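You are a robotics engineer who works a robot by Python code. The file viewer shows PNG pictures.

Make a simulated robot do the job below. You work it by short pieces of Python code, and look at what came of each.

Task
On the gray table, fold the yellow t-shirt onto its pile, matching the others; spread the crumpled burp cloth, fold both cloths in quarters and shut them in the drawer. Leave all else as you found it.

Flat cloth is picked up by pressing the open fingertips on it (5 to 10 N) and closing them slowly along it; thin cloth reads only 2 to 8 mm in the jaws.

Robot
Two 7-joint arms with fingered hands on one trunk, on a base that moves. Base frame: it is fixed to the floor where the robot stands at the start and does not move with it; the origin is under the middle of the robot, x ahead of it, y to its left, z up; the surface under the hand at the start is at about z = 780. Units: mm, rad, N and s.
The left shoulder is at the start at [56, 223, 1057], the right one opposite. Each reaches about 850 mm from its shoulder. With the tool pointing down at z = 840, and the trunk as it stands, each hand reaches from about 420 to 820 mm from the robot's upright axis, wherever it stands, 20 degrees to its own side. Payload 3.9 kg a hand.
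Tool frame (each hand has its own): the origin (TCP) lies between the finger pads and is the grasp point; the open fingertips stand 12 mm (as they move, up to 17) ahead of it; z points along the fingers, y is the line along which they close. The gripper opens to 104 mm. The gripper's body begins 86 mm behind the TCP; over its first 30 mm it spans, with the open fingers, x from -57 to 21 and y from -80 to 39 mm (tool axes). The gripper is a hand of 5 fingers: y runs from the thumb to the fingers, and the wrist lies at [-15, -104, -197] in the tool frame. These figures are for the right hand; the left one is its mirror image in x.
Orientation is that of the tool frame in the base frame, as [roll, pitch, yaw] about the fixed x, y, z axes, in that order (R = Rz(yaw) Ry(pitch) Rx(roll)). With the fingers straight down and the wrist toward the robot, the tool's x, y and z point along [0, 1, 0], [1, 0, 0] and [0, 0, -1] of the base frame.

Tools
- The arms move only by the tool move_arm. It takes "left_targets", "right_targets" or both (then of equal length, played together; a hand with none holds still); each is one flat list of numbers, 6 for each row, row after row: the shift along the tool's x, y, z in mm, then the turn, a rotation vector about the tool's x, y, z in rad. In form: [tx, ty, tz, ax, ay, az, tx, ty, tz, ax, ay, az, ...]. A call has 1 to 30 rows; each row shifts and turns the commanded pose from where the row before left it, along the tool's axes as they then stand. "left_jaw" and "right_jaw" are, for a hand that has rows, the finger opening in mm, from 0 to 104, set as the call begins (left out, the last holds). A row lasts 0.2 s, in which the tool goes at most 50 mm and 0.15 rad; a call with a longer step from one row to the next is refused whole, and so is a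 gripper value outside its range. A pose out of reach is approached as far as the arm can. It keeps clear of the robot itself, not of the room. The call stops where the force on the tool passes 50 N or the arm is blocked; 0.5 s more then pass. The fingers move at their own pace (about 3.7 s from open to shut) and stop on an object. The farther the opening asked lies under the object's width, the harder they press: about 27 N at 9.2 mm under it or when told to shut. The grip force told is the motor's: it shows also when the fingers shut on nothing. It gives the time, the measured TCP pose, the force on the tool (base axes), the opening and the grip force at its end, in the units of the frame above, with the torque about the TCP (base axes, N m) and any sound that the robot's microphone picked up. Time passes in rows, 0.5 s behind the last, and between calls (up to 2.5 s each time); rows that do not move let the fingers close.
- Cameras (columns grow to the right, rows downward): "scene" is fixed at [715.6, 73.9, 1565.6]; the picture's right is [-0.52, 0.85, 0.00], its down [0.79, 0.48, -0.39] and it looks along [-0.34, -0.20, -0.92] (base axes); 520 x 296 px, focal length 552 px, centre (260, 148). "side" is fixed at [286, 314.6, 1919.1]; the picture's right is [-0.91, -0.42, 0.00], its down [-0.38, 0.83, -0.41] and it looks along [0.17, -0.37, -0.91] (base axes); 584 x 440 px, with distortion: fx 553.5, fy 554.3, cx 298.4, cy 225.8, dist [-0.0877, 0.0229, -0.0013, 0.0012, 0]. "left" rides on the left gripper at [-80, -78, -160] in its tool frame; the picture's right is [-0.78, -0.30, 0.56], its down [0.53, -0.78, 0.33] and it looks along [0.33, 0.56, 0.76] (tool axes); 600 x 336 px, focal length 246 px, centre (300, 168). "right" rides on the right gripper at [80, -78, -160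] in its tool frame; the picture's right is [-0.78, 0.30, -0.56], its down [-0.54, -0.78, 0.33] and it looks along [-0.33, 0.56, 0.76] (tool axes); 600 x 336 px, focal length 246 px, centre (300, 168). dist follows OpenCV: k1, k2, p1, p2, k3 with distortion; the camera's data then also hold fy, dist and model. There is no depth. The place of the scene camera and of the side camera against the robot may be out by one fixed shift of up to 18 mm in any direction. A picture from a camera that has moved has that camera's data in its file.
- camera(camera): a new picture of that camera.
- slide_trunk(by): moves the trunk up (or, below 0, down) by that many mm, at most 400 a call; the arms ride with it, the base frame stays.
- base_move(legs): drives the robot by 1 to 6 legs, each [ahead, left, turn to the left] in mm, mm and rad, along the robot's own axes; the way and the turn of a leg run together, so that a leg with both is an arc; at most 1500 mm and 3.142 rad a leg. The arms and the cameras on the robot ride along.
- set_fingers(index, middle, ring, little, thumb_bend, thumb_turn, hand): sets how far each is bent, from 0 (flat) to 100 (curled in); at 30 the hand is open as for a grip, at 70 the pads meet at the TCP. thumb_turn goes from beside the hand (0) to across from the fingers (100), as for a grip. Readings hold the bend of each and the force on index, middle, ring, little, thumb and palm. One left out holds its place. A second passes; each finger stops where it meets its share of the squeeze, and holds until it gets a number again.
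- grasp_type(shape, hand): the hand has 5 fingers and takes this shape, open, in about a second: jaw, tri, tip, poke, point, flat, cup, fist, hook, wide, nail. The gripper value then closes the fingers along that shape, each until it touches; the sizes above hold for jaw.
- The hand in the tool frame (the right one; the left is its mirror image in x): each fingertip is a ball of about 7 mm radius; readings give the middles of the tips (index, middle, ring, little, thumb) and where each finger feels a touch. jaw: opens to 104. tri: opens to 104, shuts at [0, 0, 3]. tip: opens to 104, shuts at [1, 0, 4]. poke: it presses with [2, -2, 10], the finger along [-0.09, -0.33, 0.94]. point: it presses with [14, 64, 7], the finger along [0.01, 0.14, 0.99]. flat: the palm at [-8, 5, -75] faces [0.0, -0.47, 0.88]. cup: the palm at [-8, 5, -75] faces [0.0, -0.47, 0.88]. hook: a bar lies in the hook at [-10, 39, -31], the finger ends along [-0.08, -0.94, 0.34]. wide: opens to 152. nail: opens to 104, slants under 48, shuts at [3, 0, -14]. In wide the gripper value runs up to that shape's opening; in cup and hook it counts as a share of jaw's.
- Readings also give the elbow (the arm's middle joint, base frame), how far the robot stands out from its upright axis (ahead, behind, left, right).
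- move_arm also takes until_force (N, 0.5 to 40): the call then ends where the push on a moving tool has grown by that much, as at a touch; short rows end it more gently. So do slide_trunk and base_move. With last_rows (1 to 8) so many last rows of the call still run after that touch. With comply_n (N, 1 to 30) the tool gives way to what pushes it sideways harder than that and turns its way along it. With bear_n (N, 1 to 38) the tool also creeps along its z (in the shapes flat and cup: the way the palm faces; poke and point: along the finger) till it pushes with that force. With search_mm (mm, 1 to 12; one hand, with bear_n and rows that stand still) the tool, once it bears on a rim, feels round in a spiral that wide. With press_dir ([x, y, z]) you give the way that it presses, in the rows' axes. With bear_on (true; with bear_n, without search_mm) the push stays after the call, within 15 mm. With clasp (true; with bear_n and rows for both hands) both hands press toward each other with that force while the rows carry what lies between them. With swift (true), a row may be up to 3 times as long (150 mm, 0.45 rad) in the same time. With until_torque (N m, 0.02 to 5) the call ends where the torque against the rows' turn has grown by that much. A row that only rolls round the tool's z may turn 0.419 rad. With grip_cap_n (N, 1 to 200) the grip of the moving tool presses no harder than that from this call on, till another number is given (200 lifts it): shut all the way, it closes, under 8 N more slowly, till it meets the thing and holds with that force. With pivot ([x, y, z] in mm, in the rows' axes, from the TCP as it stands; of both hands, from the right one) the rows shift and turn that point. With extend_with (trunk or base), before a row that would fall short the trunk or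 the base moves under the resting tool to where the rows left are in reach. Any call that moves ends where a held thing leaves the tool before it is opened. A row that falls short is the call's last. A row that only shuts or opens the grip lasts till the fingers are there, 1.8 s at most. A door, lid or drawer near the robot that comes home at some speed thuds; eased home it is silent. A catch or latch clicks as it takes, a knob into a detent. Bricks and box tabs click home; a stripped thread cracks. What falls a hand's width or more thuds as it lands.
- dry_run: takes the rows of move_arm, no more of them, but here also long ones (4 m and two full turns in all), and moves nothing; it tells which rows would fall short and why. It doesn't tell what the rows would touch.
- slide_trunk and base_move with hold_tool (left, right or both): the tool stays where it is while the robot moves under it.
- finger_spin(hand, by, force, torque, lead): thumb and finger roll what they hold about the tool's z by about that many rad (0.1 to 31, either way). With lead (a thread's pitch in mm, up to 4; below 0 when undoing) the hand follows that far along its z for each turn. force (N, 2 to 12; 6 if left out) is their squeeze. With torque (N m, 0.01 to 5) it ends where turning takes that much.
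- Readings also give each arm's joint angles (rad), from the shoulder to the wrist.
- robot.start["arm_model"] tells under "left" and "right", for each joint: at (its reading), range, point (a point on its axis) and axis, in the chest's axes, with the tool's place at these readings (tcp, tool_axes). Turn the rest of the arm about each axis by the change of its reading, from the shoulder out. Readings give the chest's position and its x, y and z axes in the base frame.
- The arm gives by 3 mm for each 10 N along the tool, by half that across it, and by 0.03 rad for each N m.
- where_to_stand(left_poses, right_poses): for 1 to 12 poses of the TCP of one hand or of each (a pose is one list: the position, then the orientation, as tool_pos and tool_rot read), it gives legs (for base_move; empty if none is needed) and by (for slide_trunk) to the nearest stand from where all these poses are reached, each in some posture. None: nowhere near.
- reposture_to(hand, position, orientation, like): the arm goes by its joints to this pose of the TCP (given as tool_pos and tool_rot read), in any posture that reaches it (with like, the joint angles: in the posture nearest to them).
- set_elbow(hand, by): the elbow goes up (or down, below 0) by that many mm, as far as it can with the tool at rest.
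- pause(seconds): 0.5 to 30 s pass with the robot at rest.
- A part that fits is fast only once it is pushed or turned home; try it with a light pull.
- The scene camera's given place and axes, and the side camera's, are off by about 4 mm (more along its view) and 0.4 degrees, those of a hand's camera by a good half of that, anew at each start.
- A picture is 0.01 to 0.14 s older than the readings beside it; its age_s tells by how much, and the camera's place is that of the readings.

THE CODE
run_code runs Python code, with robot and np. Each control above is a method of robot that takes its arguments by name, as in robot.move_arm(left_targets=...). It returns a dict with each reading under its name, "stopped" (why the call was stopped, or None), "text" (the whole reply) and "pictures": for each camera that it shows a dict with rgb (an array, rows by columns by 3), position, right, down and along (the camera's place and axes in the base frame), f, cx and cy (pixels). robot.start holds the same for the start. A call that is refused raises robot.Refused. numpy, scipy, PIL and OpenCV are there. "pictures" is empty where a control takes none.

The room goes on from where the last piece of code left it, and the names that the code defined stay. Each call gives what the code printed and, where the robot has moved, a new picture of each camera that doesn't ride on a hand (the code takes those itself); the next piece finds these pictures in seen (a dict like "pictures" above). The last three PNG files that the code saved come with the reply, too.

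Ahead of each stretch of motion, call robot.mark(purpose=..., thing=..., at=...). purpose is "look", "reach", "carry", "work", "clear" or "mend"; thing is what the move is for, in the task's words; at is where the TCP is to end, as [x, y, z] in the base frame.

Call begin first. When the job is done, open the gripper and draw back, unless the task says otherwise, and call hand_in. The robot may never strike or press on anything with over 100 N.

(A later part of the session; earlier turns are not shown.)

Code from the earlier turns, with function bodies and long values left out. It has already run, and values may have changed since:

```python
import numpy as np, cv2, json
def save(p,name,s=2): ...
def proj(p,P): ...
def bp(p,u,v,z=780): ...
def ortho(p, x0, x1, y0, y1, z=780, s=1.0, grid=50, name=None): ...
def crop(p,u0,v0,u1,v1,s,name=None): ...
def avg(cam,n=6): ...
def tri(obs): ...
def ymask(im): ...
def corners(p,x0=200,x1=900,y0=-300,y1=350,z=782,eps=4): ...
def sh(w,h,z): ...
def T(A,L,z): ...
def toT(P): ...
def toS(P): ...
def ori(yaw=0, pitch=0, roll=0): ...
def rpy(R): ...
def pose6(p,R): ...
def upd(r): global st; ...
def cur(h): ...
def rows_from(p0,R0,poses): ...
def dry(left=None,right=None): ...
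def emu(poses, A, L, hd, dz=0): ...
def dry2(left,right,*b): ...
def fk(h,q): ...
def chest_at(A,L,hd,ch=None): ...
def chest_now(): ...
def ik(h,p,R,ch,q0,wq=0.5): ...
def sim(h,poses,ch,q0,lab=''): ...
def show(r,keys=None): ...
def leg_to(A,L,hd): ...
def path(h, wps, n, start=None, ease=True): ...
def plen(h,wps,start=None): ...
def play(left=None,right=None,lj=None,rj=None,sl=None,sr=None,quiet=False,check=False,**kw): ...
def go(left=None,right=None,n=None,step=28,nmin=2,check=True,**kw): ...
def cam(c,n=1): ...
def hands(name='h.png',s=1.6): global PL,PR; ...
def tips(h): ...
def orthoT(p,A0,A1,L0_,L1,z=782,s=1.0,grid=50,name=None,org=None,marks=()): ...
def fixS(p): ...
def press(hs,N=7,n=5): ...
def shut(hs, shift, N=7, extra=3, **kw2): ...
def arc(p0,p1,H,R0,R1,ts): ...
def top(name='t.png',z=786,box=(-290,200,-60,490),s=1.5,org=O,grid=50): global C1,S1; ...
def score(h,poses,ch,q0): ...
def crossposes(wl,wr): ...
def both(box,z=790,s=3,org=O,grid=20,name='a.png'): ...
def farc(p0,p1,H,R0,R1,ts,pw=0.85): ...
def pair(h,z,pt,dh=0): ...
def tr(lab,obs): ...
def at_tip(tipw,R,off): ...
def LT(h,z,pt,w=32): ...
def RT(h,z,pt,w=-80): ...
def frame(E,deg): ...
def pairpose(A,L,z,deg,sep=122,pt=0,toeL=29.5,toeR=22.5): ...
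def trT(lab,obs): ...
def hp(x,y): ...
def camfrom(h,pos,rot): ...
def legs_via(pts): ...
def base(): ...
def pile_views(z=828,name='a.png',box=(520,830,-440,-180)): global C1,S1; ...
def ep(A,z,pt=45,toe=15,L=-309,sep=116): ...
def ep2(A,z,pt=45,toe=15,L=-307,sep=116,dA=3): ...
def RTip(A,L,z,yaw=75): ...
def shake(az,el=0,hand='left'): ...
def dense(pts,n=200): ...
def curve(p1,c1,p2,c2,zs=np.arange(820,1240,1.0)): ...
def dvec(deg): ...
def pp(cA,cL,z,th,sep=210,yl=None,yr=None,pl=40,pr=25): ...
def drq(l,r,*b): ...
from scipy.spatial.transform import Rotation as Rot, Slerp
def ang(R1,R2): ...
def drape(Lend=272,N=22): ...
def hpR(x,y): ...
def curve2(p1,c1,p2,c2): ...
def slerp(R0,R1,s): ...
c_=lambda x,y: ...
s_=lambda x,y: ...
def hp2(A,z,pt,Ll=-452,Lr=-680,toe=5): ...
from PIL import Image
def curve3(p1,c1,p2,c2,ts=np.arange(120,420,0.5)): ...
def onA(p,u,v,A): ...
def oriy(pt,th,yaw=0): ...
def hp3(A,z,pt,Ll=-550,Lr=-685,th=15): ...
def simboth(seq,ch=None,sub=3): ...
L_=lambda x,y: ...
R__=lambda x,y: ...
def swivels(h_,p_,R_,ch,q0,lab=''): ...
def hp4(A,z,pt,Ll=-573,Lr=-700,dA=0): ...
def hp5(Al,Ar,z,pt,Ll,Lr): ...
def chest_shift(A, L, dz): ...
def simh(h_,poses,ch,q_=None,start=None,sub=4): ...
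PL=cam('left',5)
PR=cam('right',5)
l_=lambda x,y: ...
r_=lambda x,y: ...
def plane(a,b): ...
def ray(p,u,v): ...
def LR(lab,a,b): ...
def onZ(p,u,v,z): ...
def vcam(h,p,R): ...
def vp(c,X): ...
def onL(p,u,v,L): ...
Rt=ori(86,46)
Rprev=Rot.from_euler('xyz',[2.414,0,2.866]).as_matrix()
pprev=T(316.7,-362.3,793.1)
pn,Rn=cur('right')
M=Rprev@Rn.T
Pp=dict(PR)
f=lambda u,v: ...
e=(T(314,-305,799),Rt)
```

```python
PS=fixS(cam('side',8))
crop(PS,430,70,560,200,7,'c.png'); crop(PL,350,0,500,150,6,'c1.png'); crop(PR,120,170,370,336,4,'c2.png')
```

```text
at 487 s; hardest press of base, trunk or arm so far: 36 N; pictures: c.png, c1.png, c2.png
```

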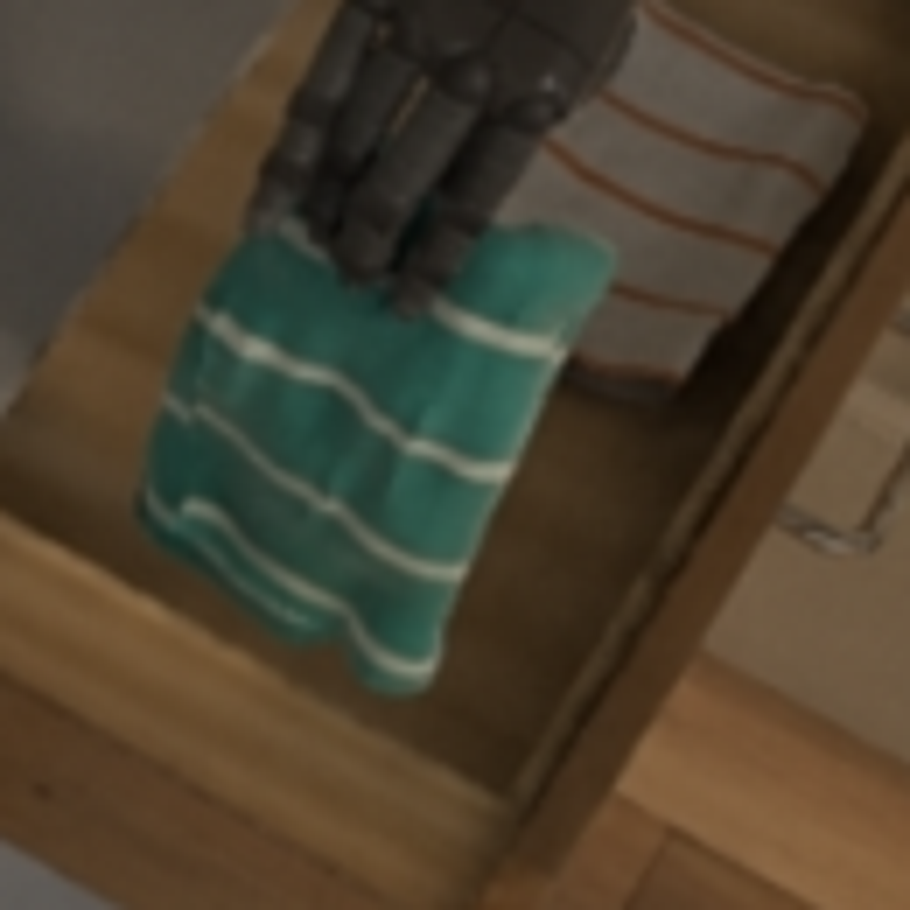

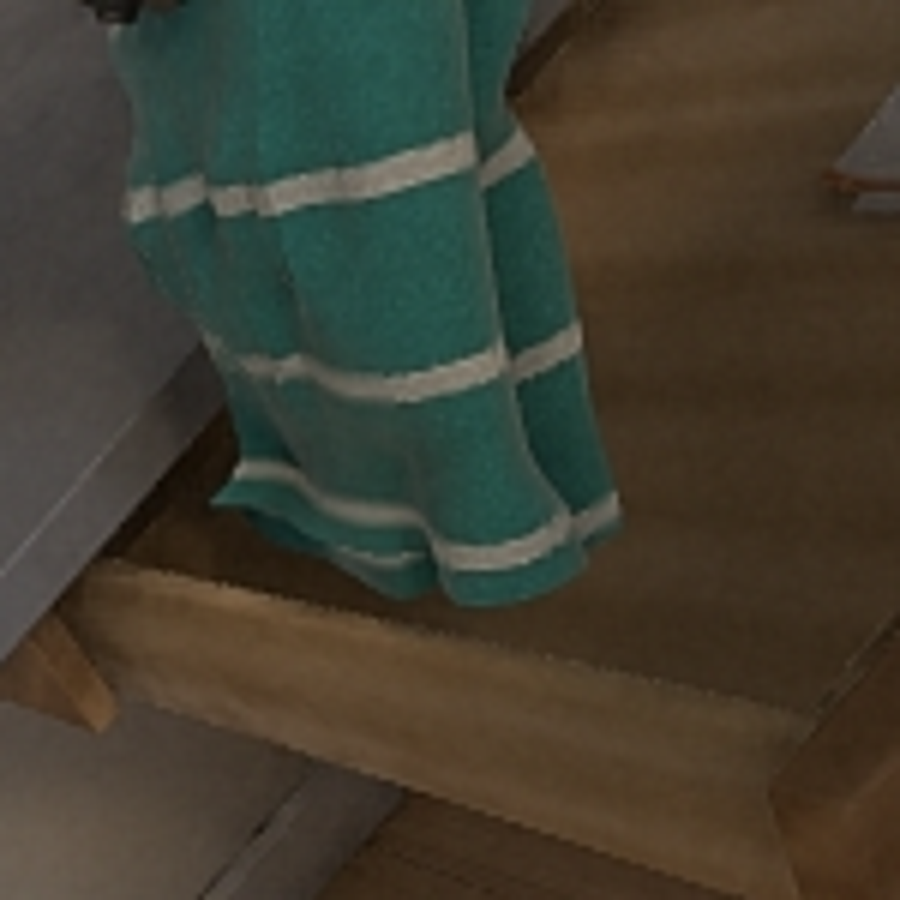

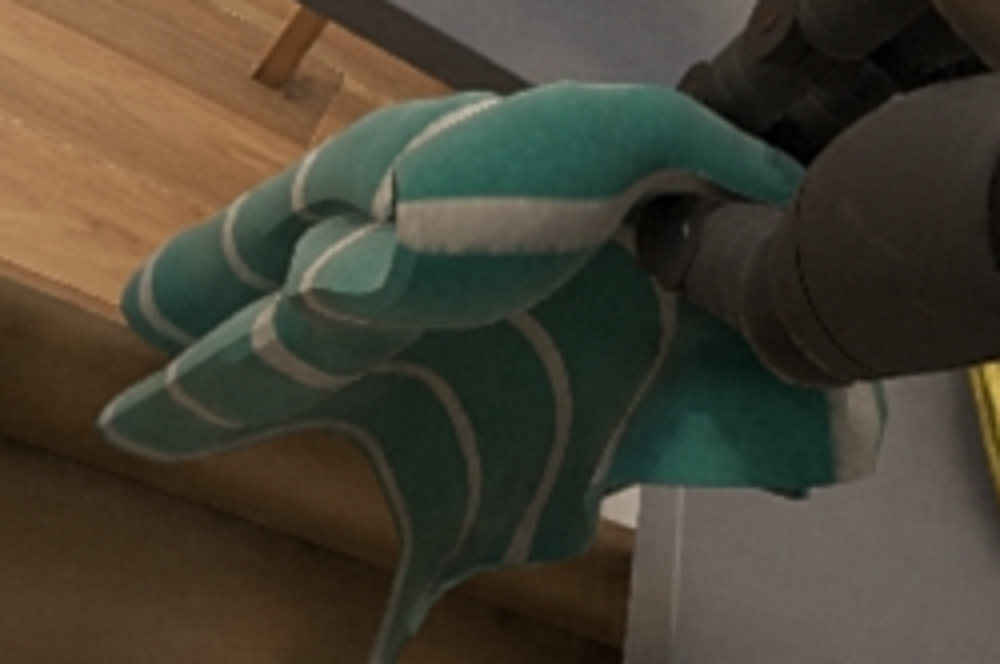

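```python
c2=lambda u,v:(120+u/4,170+v/4); c1=lambda u,v:(350+u/6,v/6); cs=lambda u,v:(430+u/7,70+v/7)
trT('top near stripe4',[(PL,*c1(565,525)),(PR,*c2(185,340))])
trT('bot near stripe4',[(PL,*c1(617,503)),(PR,*c2(103,420))])
trT('bot near stripe3',[(PL,*c1(579,333)),(PR,*c2(170,378))])
trT('top far stripe4',[(PL,*c1(238,470)),(PS,*cs(185,512))])
for z in (785,):
    print('bottom half',[onZ(PR,*c2(*q),z).round()[:2].tolist() for q in ((103,420),(130,447),(170,457),(250,437),(330,425),(365,445),(395,500),(405,550),(378,660))])
    print('top half',[onZ(PS,*cs(*q),z).round()[:2].tolist() for q in ((432,665),(395,668),(355,625),(335,605),(280,575),(235,535),(200,505),(185,512))])
    print('under',[onZ(PS,*cs(*q),z-5).round()[:2].tolist() for q in ((310,622),(260,600),(200,555),(150,505),(147,490))])
print('wall',[onZ(PR,*c2(*q),745).round().tolist() for q in ((0,262),(120,305),(620,520))],[onZ(PR,*c2(*q),680).round().tolist() for q in ((0,437),(300,545),(600,640))])
print([onZ(PL,*c1(*q),745).round().tolist() for q in ((110,560),(800,712))])
print(toT(np.array(PR['position'])))
```

```text
top near stripe4 [ 242.3 -449.9  776.6] [[-3.5, -0.0], [-5.1, 1.0]]
bot near stripe4 [ 238.8 -467.4  766.1] [[-0.4, 0.0], [-0.6, 0.1]]
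bot near stripe3 [ 242.6 -476.   811. ] [[-0.6, 0.0], [-1.0, 0.2]]
top far stripe4 [ 330.4 -442.6  790.3] [[-0.1, 0.3], [0.1, -0.1]]
bottom half [[238.0, -476.0], [246.0, -479.0], [254.0, -479.0], [270.0, -468.0], [287.0, -458.0], [298.0, -460.0], [310.0, -470.0], [316.0, -481.0], [317.0, -505.0]]
top half [[235.0, -437.0], [245.0, -429.0], [264.0, -436.0], [273.0, -439.0], [294.0, -439.0], [314.0, -445.0], [330.0, -449.0], [333.0, -443.0]]
under [[277.0, -432.0], [295.0, -430.0], [321.0, -434.0], [344.0, -442.0], [348.0, -447.0]]
wall [[198.0, -428.0, 745.0], [230.0, -427.0, 745.0], [405.0, -430.0, 745.0]] [[223.0, -441.0, 680.0], [321.0, -442.0, 680.0], [444.0, -440.0, 680.0]]
[[409.0, -436.0, 745.0], [178.0, -435.0, 745.0]]
[ 215.52 -596.   1039.6 ]
at 487 s; hardest press of base, trunk or arm so far: 36 N; pictures: none, as the robot has not moved
```

```python
trT('fold near corner',[(PS,*cs(612,255)),(PR,*c2(398,210))])
trT('top stripe1 near',[(PS,*cs(560,350)),(PR,*c2(385,205))])
for nm,q,zs in (('s1 far',(598,490),(890,905)),('s2 far',(512,560),(850,862)),('s3 far',(450,560),(805,818)),('fold far',(870,478),(895,910,925))):
    print(nm,[onZ(PR,*c2(*q),z).round().tolist() for z in zs])
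seqR=[(T(300,-410,938),ori(88,26)),(T(300,-358,905),ori(88,28)),(T(300,-368,815),ori(88,32)),(T(300,-440,800),ori(88,34)),(T(300,-500,768),ori(88,34)),(T(300,-560,738),ori(88,30)),(T(300,-610,715),ori(88,26)),(T(300,-650,715),ori(88,22))]
simh('right',seqR,chest_now(),start=cur('right'))
```

```text
fold near corner [ 248.4 -505.6  929.4] [[1.0, 0.9], [4.9, 2.5]]
top stripe1 near [ 249.8 -485.   904. ] [[-0.0, 0.0], [-0.0, -0.0]]
s1 far [[307.0, -508.0, 890.0], [298.0, -517.0, 905.0]]
s2 far [[313.0, -505.0, 850.0], [307.0, -511.0, 862.0]]
s3 far [[320.0, -488.0, 805.0], [314.0, -494.0, 818.0]]
fold far [[371.0, -486.0, 895.0], [355.0, -497.0, 910.0], [339.0, -509.0, 925.0]]
   r [ 300. -410.  938.] q [ 1.49  0.41 -1.52  1.33  2.32 -0.73 -1.04] err 0 0.00 elb [ 111. -820. 1084.] wr [ 309. -591. 1069.]
   r [ 300. -358.  905.] q [ 1.42  0.28 -1.51  1.22  2.31 -0.66 -1.1 ] err 0 0.00 elb [ 118. -777. 1058.] wr [ 309. -543. 1030.]
   r [ 300. -368.  815.] q [ 1.18  0.25 -1.4   1.08  2.36 -0.7  -1.4 ] err 0 0.00 elb [  95. -768.  987.] wr [ 308. -561.  927.]
   r [ 300. -440.  800.] q [ 1.1   0.4  -1.33  1.12  2.41 -0.8  -1.53] err 0 0.00 elb [  73. -816.  973.] wr [ 308. -637.  905.]
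   r [ 300. -500.  768.] q [ 1.03  0.47 -1.28  1.06  2.45 -0.92 -1.66] err 0 0.00 elb [  55. -839.  962.] wr [ 308. -697.  873.]
   r [ 300. -560.  738.] q [ 1.02  0.53 -1.29  0.99  2.44 -1.01 -1.72] err 0 0.00 elb [  46. -857.  963.] wr [ 308. -749.  857.]
   r [ 300. -610.  715.] q [ 1.02  0.57 -1.3   0.91  2.42 -1.07 -1.77] err 0 0.00 elb [  41. -867.  966.] wr [ 309. -791.  846.]
   r [ 300. -650.  715.] q [ 1.05  0.63 -1.32  0.92  2.39 -1.1  -1.76] err 0 0.00 elb [  37. -884.  977.] wr [ 309. -821.  859.]
at 487 s; hardest press of base, trunk or arm so far: 36 N; pictures: none, as the robot has not moved
```

```python
W=[(T(303,-455,948),ori(89,22)),(T(315,-375,948),ori(93,20)),(T(322,-358,905),ori(95,18)),(T(324,-368,806),ori(95,18))]
simh('right',W+[(T(288,-428,800),ori(92,20))],chest_now(),start=cur('right'))
r=go(right=W,n=16)
hands('h.png')
```

```text
r [ 303. -455.  948.] q [ 1.55  0.49 -1.53  1.35  2.32 -0.83 -1.04] err 0 0.00 elb [ 103. -843. 1101.] wr [ 315. -626. 1092.]
   r [ 315. -375.  948.] q [ 1.57  0.22 -1.53  1.08  2.32 -0.9  -1.06] err 0 0.00 elb [ 129. -758. 1105.] wr [ 339. -540. 1098.]
   r [ 322. -358.  905.] q [ 1.51  0.11 -1.54  0.92  2.31 -0.94 -1.16] err 0 0.00 elb [ 130. -722. 1085.] wr [ 351. -516. 1060.]
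   r [ 324. -368.  806.] q [ 1.34  0.06 -1.54  0.75  2.31 -0.94 -1.38] err 0 0.00 elb [ 118. -705. 1030.] wr [ 353. -526.  961.]
   r [ 288. -428.  800.] q [ 1.3   0.35 -1.56  1.17  2.28 -0.77 -1.28] err 0 0.00 elb [ 101. -801. 1023.] wr [ 309. -593.  950.]
t 490.3 stopped: None
  left T [ 136.  -200.   923.9] S [-392.5 -105.7] rot [2.88, 0.0, 0.967] F [0.0, -0.3, -0.6] w 35.1 gf 0.1 ff [0.1, 0.0, 0.1, 0.0, 0.0, 0.1] elb [-227.   64. 1144.]
  right T [ 324.4 -367.8  805.4] S [-204.2 -273.6] rot [2.827, 0.0, 3.042] F [0.1, 0.1, -0.3] w 0.0 gf 26.7 ff [0.0, 0.0, 0.0, 0.0, 0.1, 0.0] elb [ 119. -710. 1030.]
   right joints allow a turn about the tool's z of [0.873, -0.349]
   hardest press of base, trunk or arm so far 36 N
   stops so far 2
at 490 s; hardest press of base, trunk or arm so far: 36 N; pictures: scene, side, h.png
```

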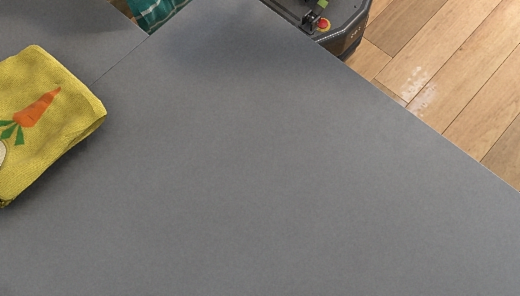

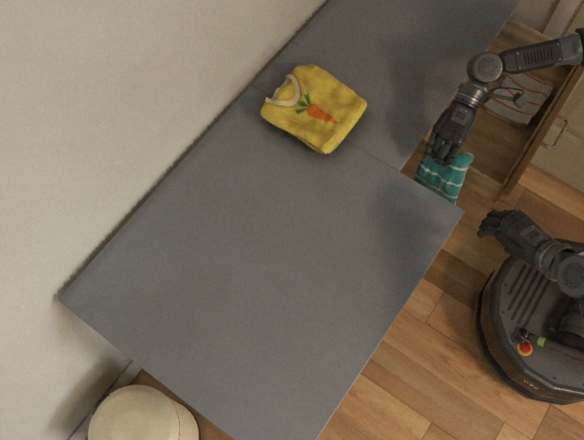

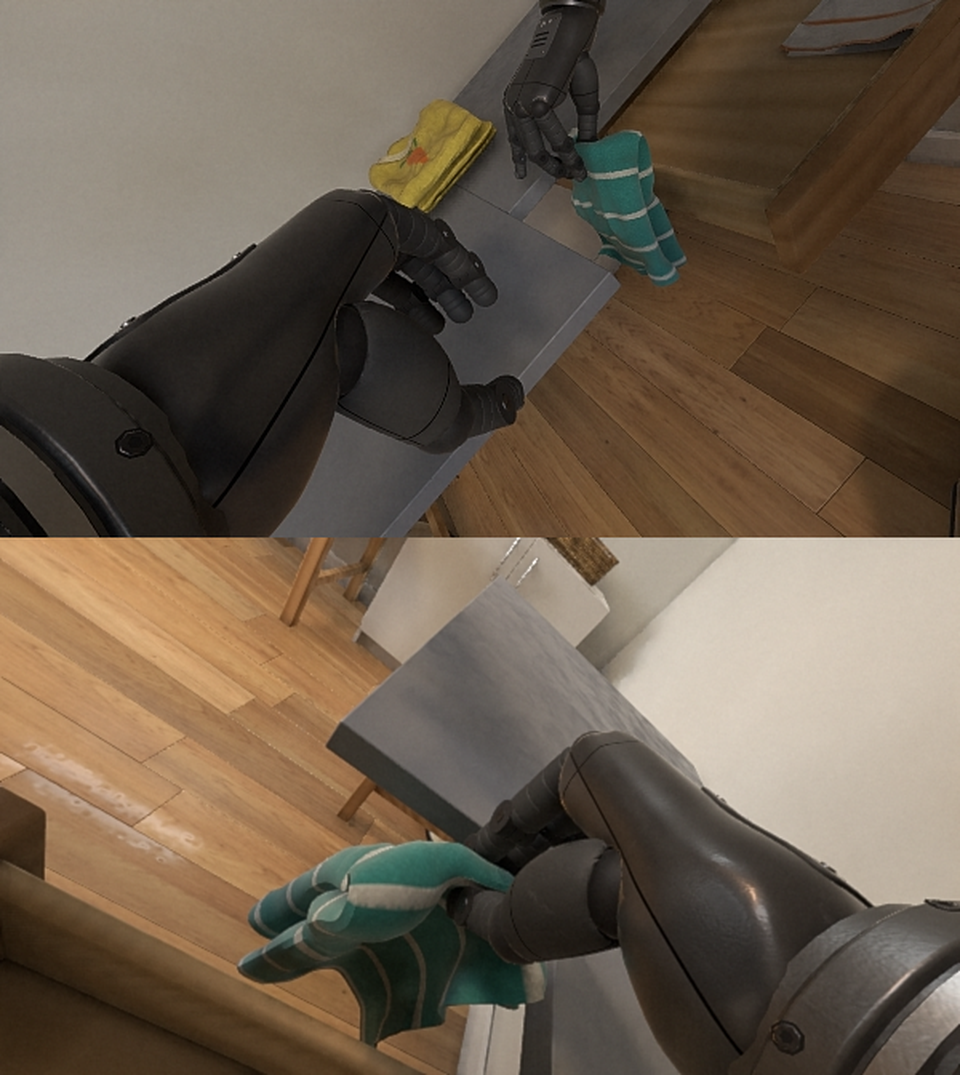

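```python
W=[(T(324,-386,804),ori(96,18)),(T(311,-398,802),ori(97,18)),(T(295,-413,800),ori(97,18)),(T(286,-434,797),ori(96,18))]
r=go(right=W,n=10)
hands('h.png')
crop(PR,120,170,370,336,4,'c2.png')
```

```text
t 493.2 stopped: None
  left T [ 135.8 -200.1  924. ] S [-392.7 -105.8] rot [2.88, 0.0, 0.967] F [0.0, -0.1, -0.6] w 35.1 gf 0.1 ff [0.0, 0.1, 0.0, 0.0, 0.0, 0.0] elb [-228.   63. 1143.]
  right T [ 286.1 -433.9  797.6] S [-242.5 -339.7] rot [2.826, -0.003, 3.062] F [0.4, 0.4, -0.5] w 0.0 gf 27.1 ff [0.0, 0.0, 0.0, 0.0, 0.0, 0.0] elb [ 106. -798. 1027.]
   right joints allow a turn about the tool's z of [0.873, -0.873]
   hardest press of base, trunk or arm so far 36 N
   stops so far 2
at 493 s; hardest press of base, trunk or arm so far: 36 N; pictures: scene, side, h.png, c2.png
```

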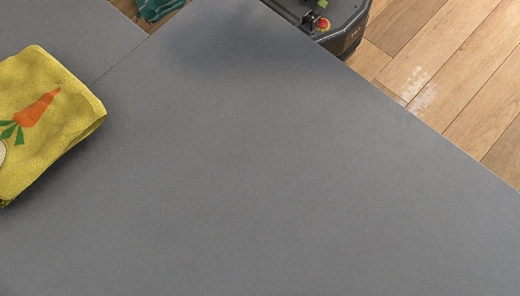

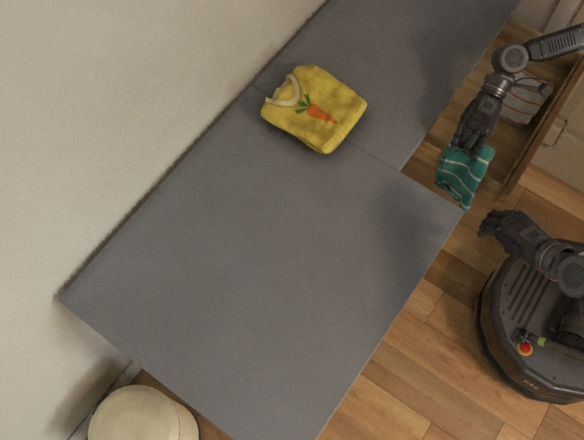

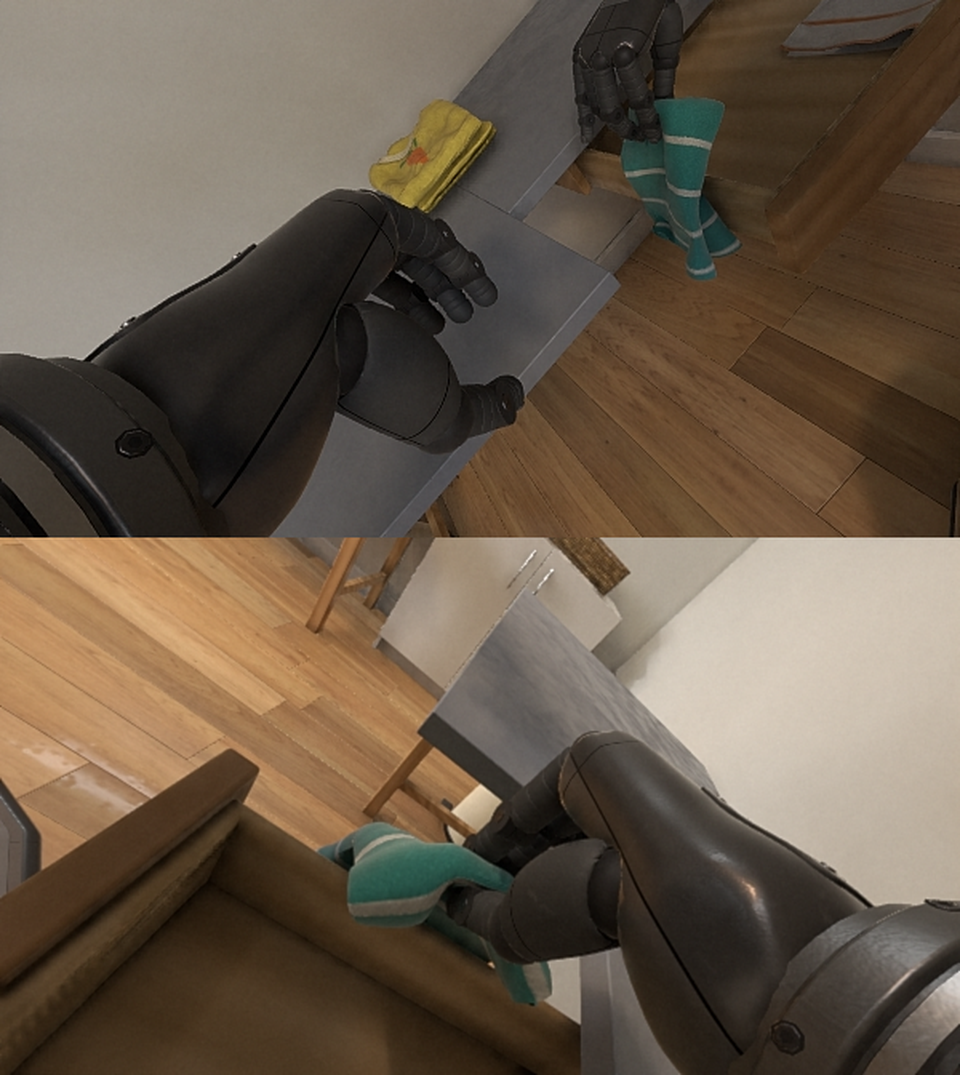

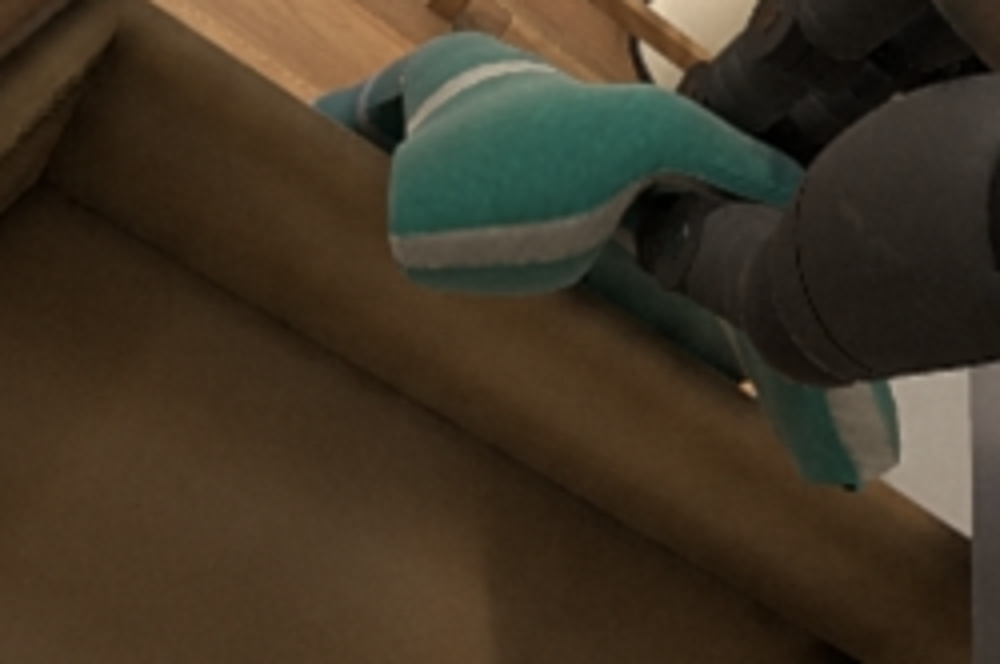

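```python
W=[(T(288,-480,778),ori(93,24)),(T(290,-540,752),ori(90,30))]
r=go(right=W,n=12)
hands('h.png')
PS=fixS(cam('side',8)); crop(PS,430,90,560,220,7,'c.png')
```

```text
t 496.4 stopped: None
  left T [ 135.6 -200.1  924. ] S [-392.9 -105.9] rot [2.88, 0.0, 0.967] F [0.1, -0.1, -0.5] w 35.1 gf 0.0 ff [0.0, 0.1, 0.0, 0.0, 0.0, 0.1] elb [-228.   63. 1143.]
  right T [ 289.4 -540.6  752.2] S [-239.2 -446.4] rot [2.625, 0.0, 2.957] F [0.4, 0.2, -0.4] w 0.0 gf 27.5 ff [0.0, 0.1, 0.1, 0.1, 0.1, 0.0] elb [  51. -864.  973.]
   right joints allow a turn about the tool's z of [1.396, -1.571]
   hardest press of base, trunk or arm so far 36 N
   stops so far 2
at 497 s; hardest press of base, trunk or arm so far: 36 N; pictures: scene, side, h.png, c.png
```

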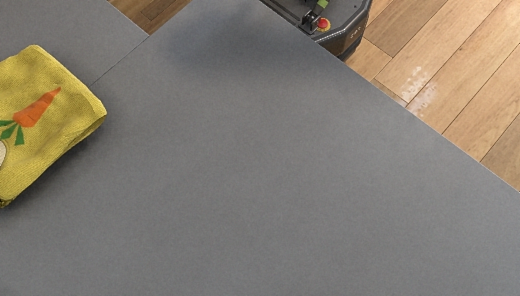

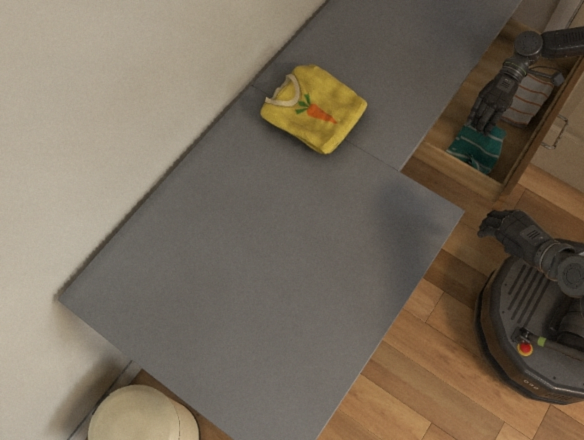

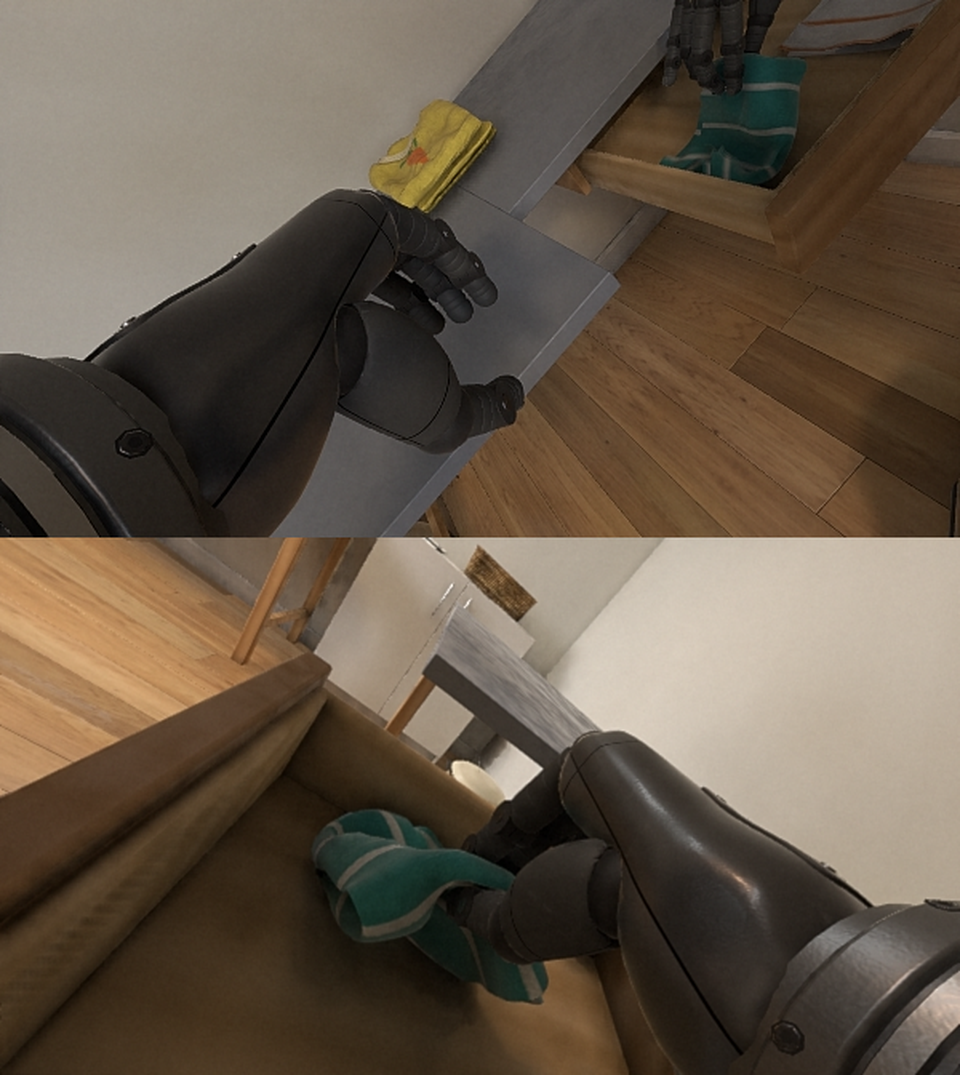

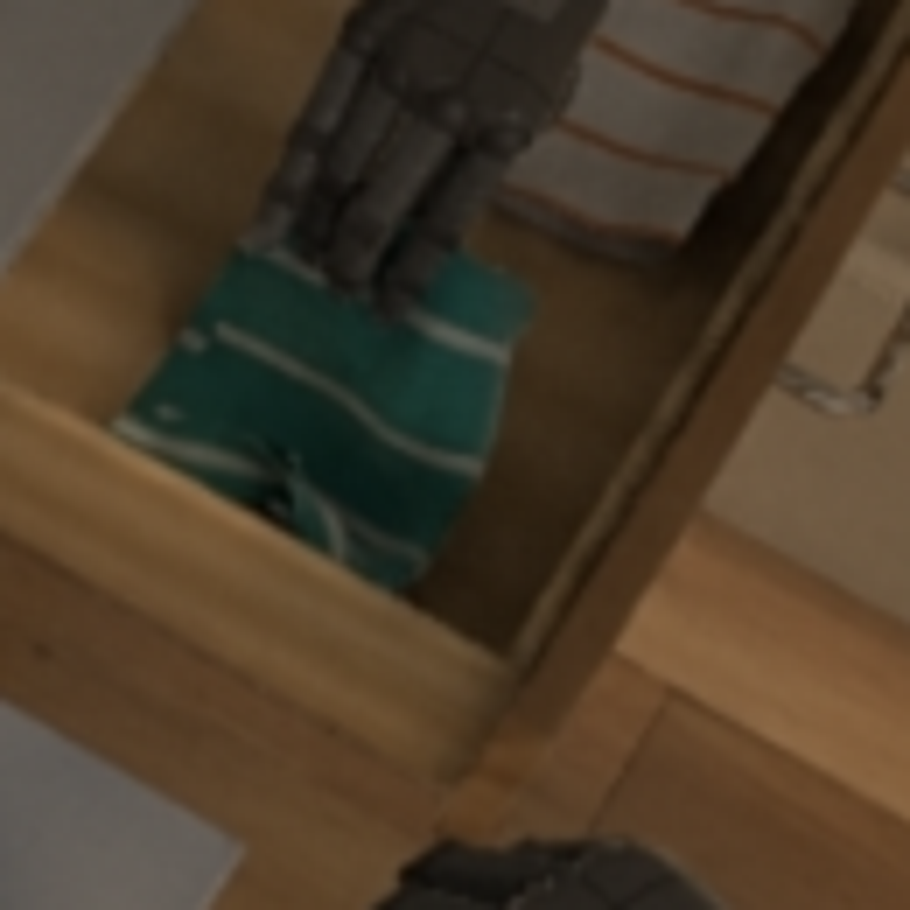

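```python
def bright(p,u0,v0,u1,v1,s,name,g=2.0):
    a=np.clip(p['rgb'][v0:v1,u0:u1].astype(float)*g,0,255).astype(np.uint8)
    im=Image.fromarray(a); im.resize((int(im.width*s),int(im.height*s)),Image.LANCZOS).save(name)
PL=cam('left',10); PR=cam('right',6); PS=fixS(cam('side',12))
bright(PL,395,15,525,135,8,'c1.png',2.3); bright(PR,170,145,370,315,5,'c2.png',1.8); bright(PS,435,110,520,190,11,'c.png',2.2)
```

```text
at 497 s; hardest press of base, trunk or arm so far: 36 N; pictures: c1.png, c2.png, c.png
```

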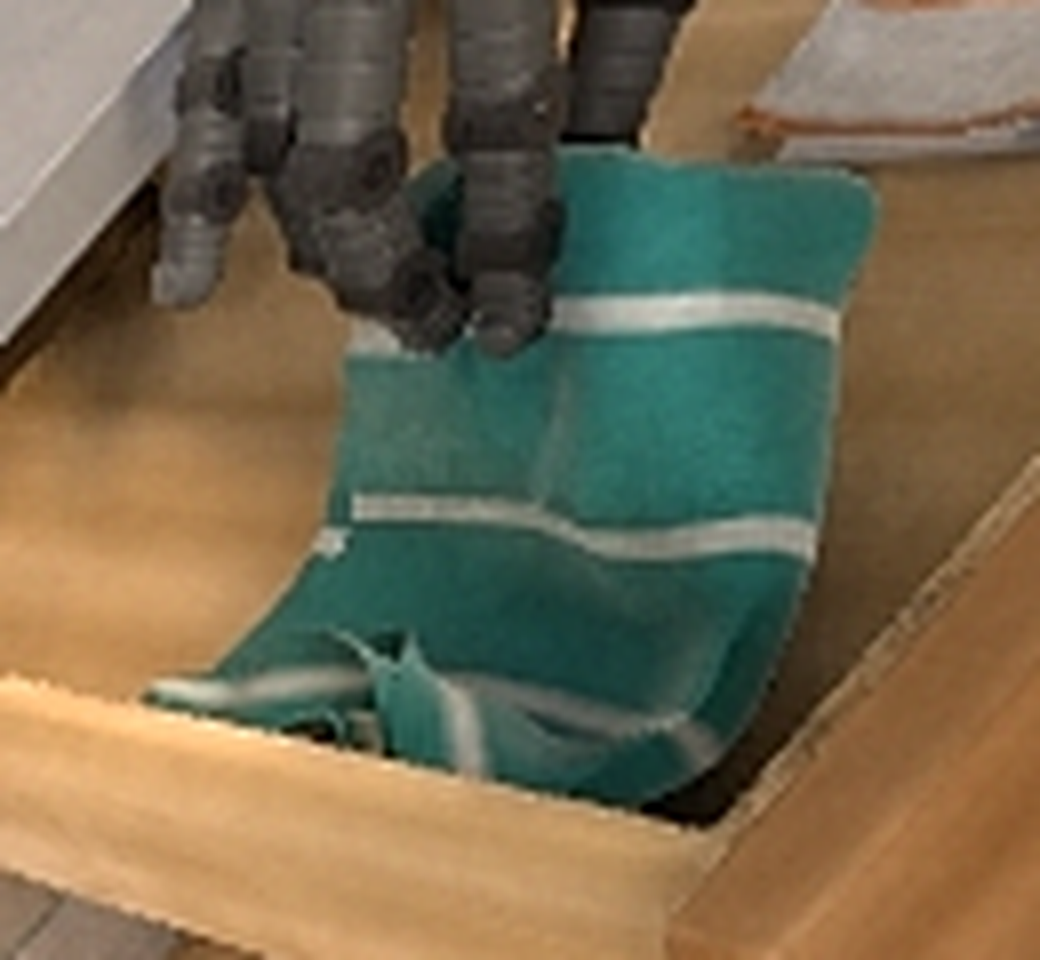

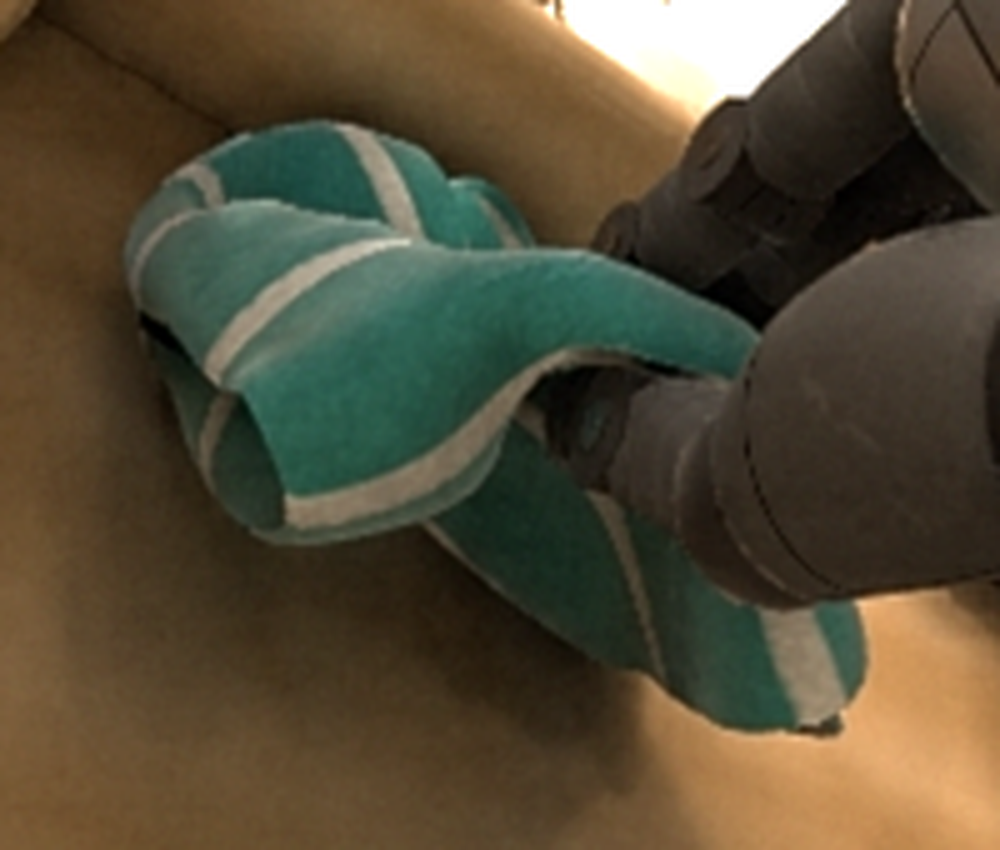

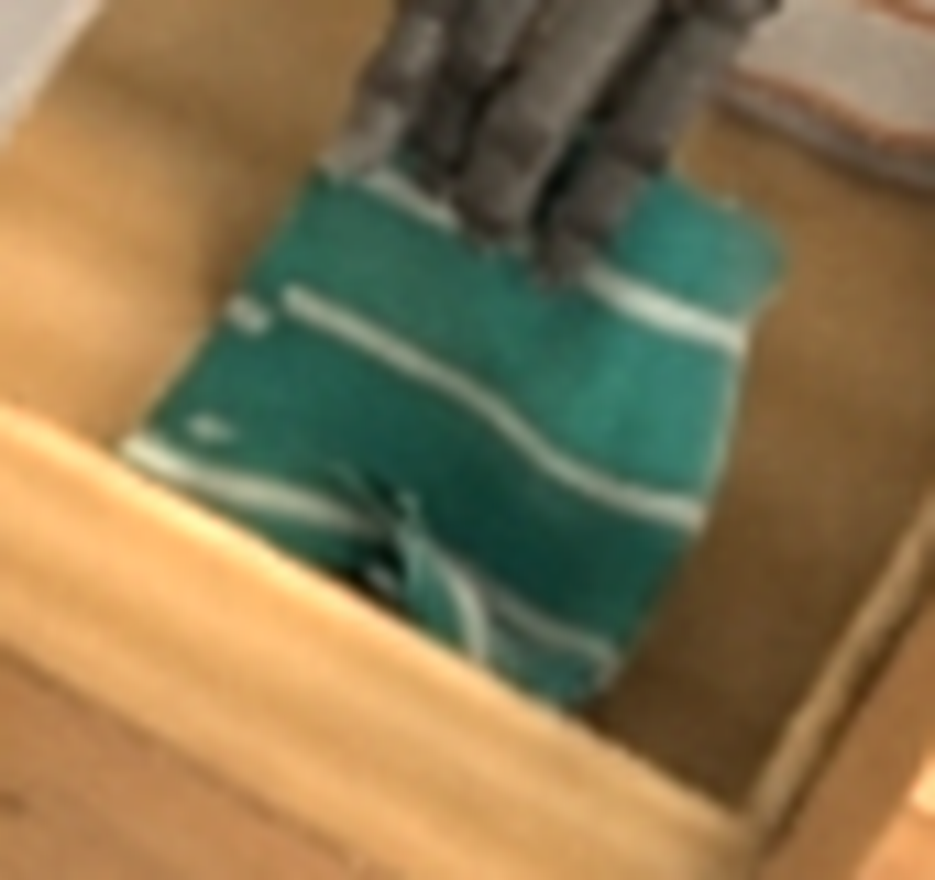

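```python
robot.mark(purpose='mend',thing='teal cloth',at=[float(x) for x in T(290,-490,822)])
r=go(right=[(T(290,-490,822),ori(90,24))],n=8)
PL=cam('left',8); PR=cam('right',6); PS=fixS(cam('side',10))
bright(PL,385,0,515,135,7,'c1.png',2.0); bright(PR,130,145,370,336,4,'c2.png',1.7); bright(PS,435,95,520,190,10,'c.png',2.0)
```

```text
t 498.8 stopped: None
  left T [ 135.7 -199.9  923.9] S [-392.8 -105.7] rot [2.88, 0.0, 0.967] F [0.4, -0.1, -0.5] w 35.1 gf 0.2 ff [0.1, 0.0, 0.0, 0.1, 0.0, 0.1] elb [-228.   63. 1143.]
  right T [ 289.9 -490.   822. ] S [-238.6 -395.7] rot [2.717, -0.003, 2.956] F [0.6, 0.0, -0.5] w 0.0 gf 27.2 ff [0.1, 0.1, 0.0, 0.0, 0.0, 0.0] elb [  77. -859. 1017.]
   right joints allow a turn about the tool's z of [0.873, -1.92]
   hardest press of base, trunk or arm so far 36 N
   stops so far 2
at 499 s; hardest press of base, trunk or arm so far: 36 N; pictures: scene, side, c1.png, c2.png, c.png
```

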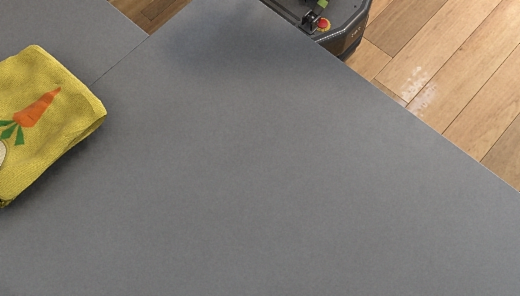

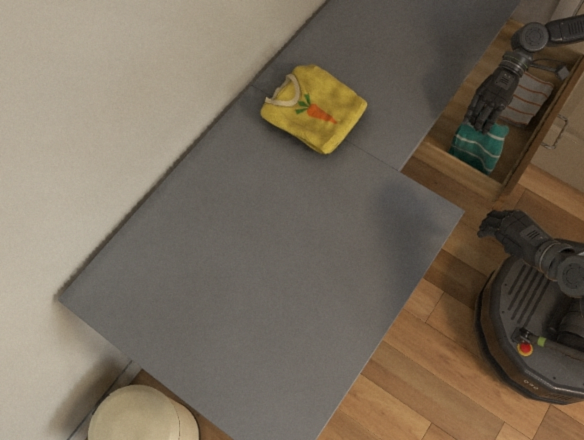

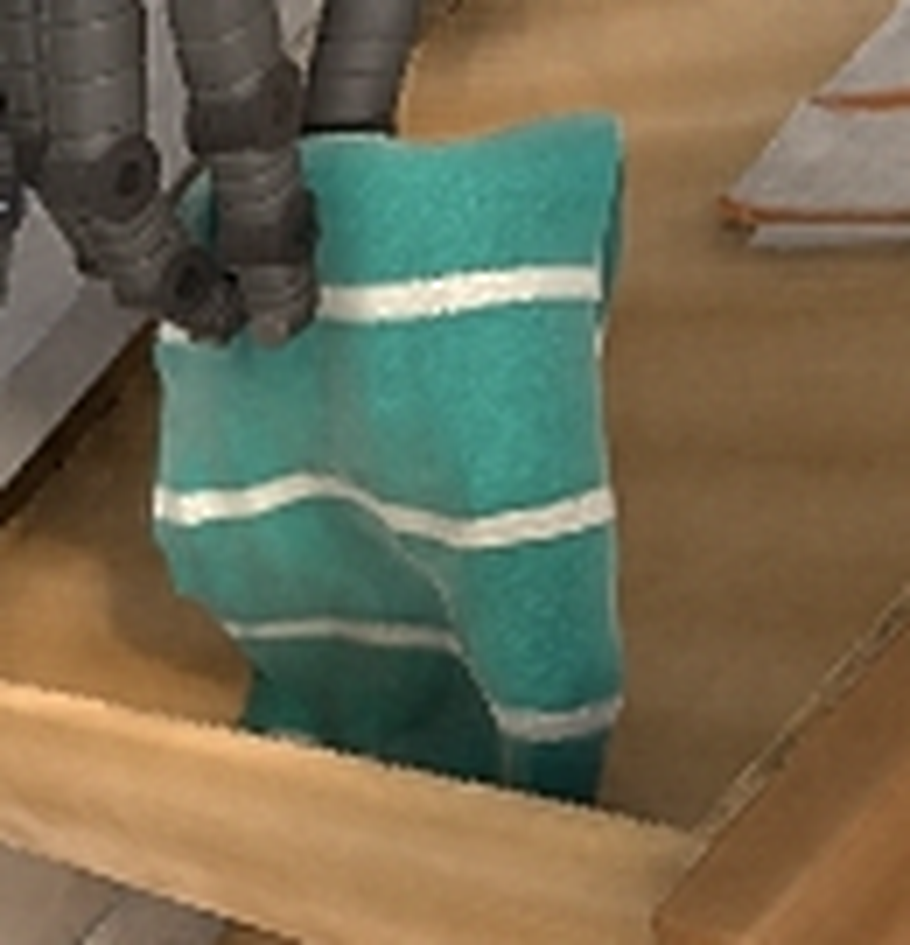

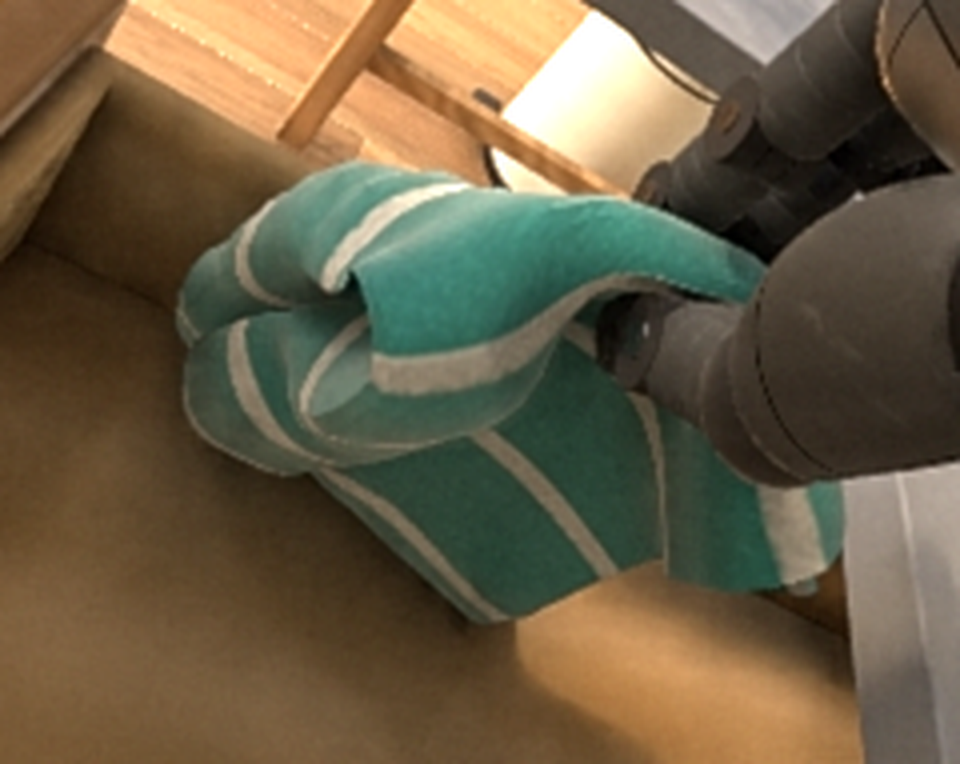

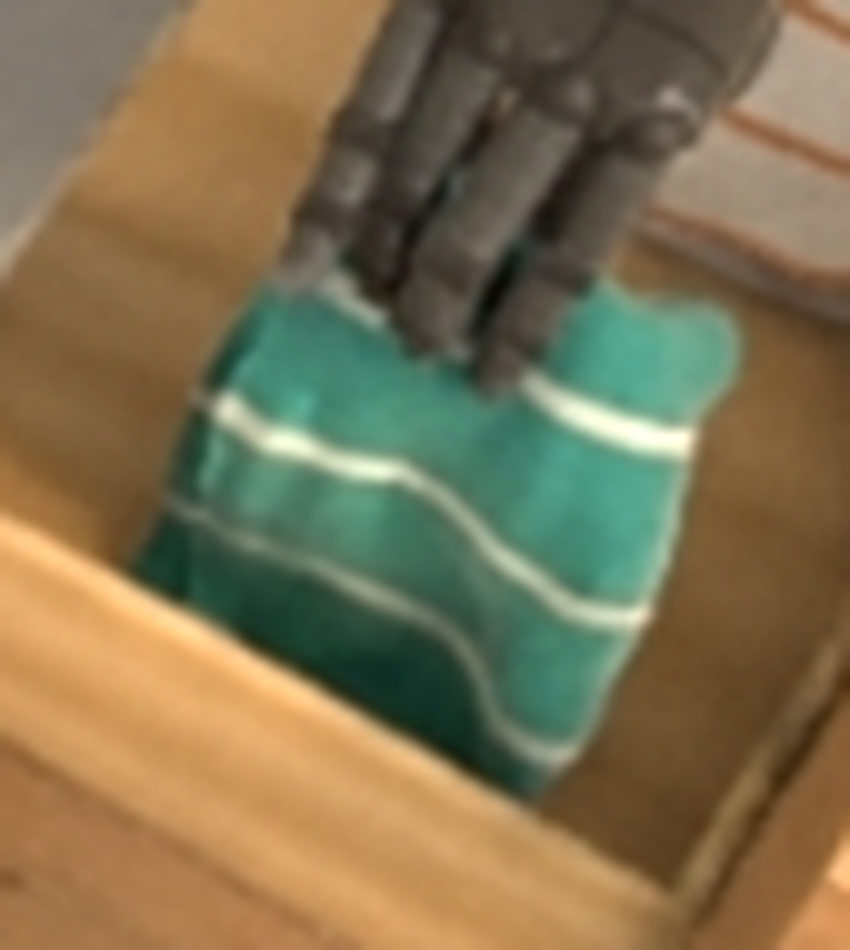

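```python
robot.mark(purpose='carry',thing='teal cloth',at=[float(x) for x in T(291,-620,708)])
r=go(right=[(T(290,-528,797),ori(90,26)),(T(291,-575,757),ori(90,28)),(T(291,-608,725),ori(90,28))],n=14)
PL=cam('left',8); PR=cam('right',6); PS=fixS(cam('side',10))
bright(PL,395,0,525,135,7,'c1.png',2.0); bright(PR,130,125,400,336,3.6,'c2.png',1.7); bright(PS,435,95,530,190,9,'c.png',2.0)
```

```text
t 502.1 stopped: None
  left T [ 135.6 -200.3  924.1] S [-392.9 -106.1] rot [2.88, 0.0, 0.967] F [0.2, -0.1, -0.5] w 35.1 gf 0.2 ff [0.1, 0.0, 0.1, 0.0, 0.0, 0.0] elb [-228.   63. 1144.]
  right T [ 291.7 -608.2  725.9] S [-236.8 -514. ] rot [2.658, 0.005, 2.963] F [0.4, 0.2, -0.5] w 0.0 gf 26.9 ff [0.0, 0.0, 0.0, 0.0, 0.0, 0.0] elb [  39. -876.  969.]
   right joints allow a turn about the tool's z of [1.396, -0.873]
   hardest press of base, trunk or arm so far 36 N
   stops so far 2
at 502 s; hardest press of base, trunk or arm so far: 36 N; pictures: scene, side, c1.png, c2.png, c.png
```

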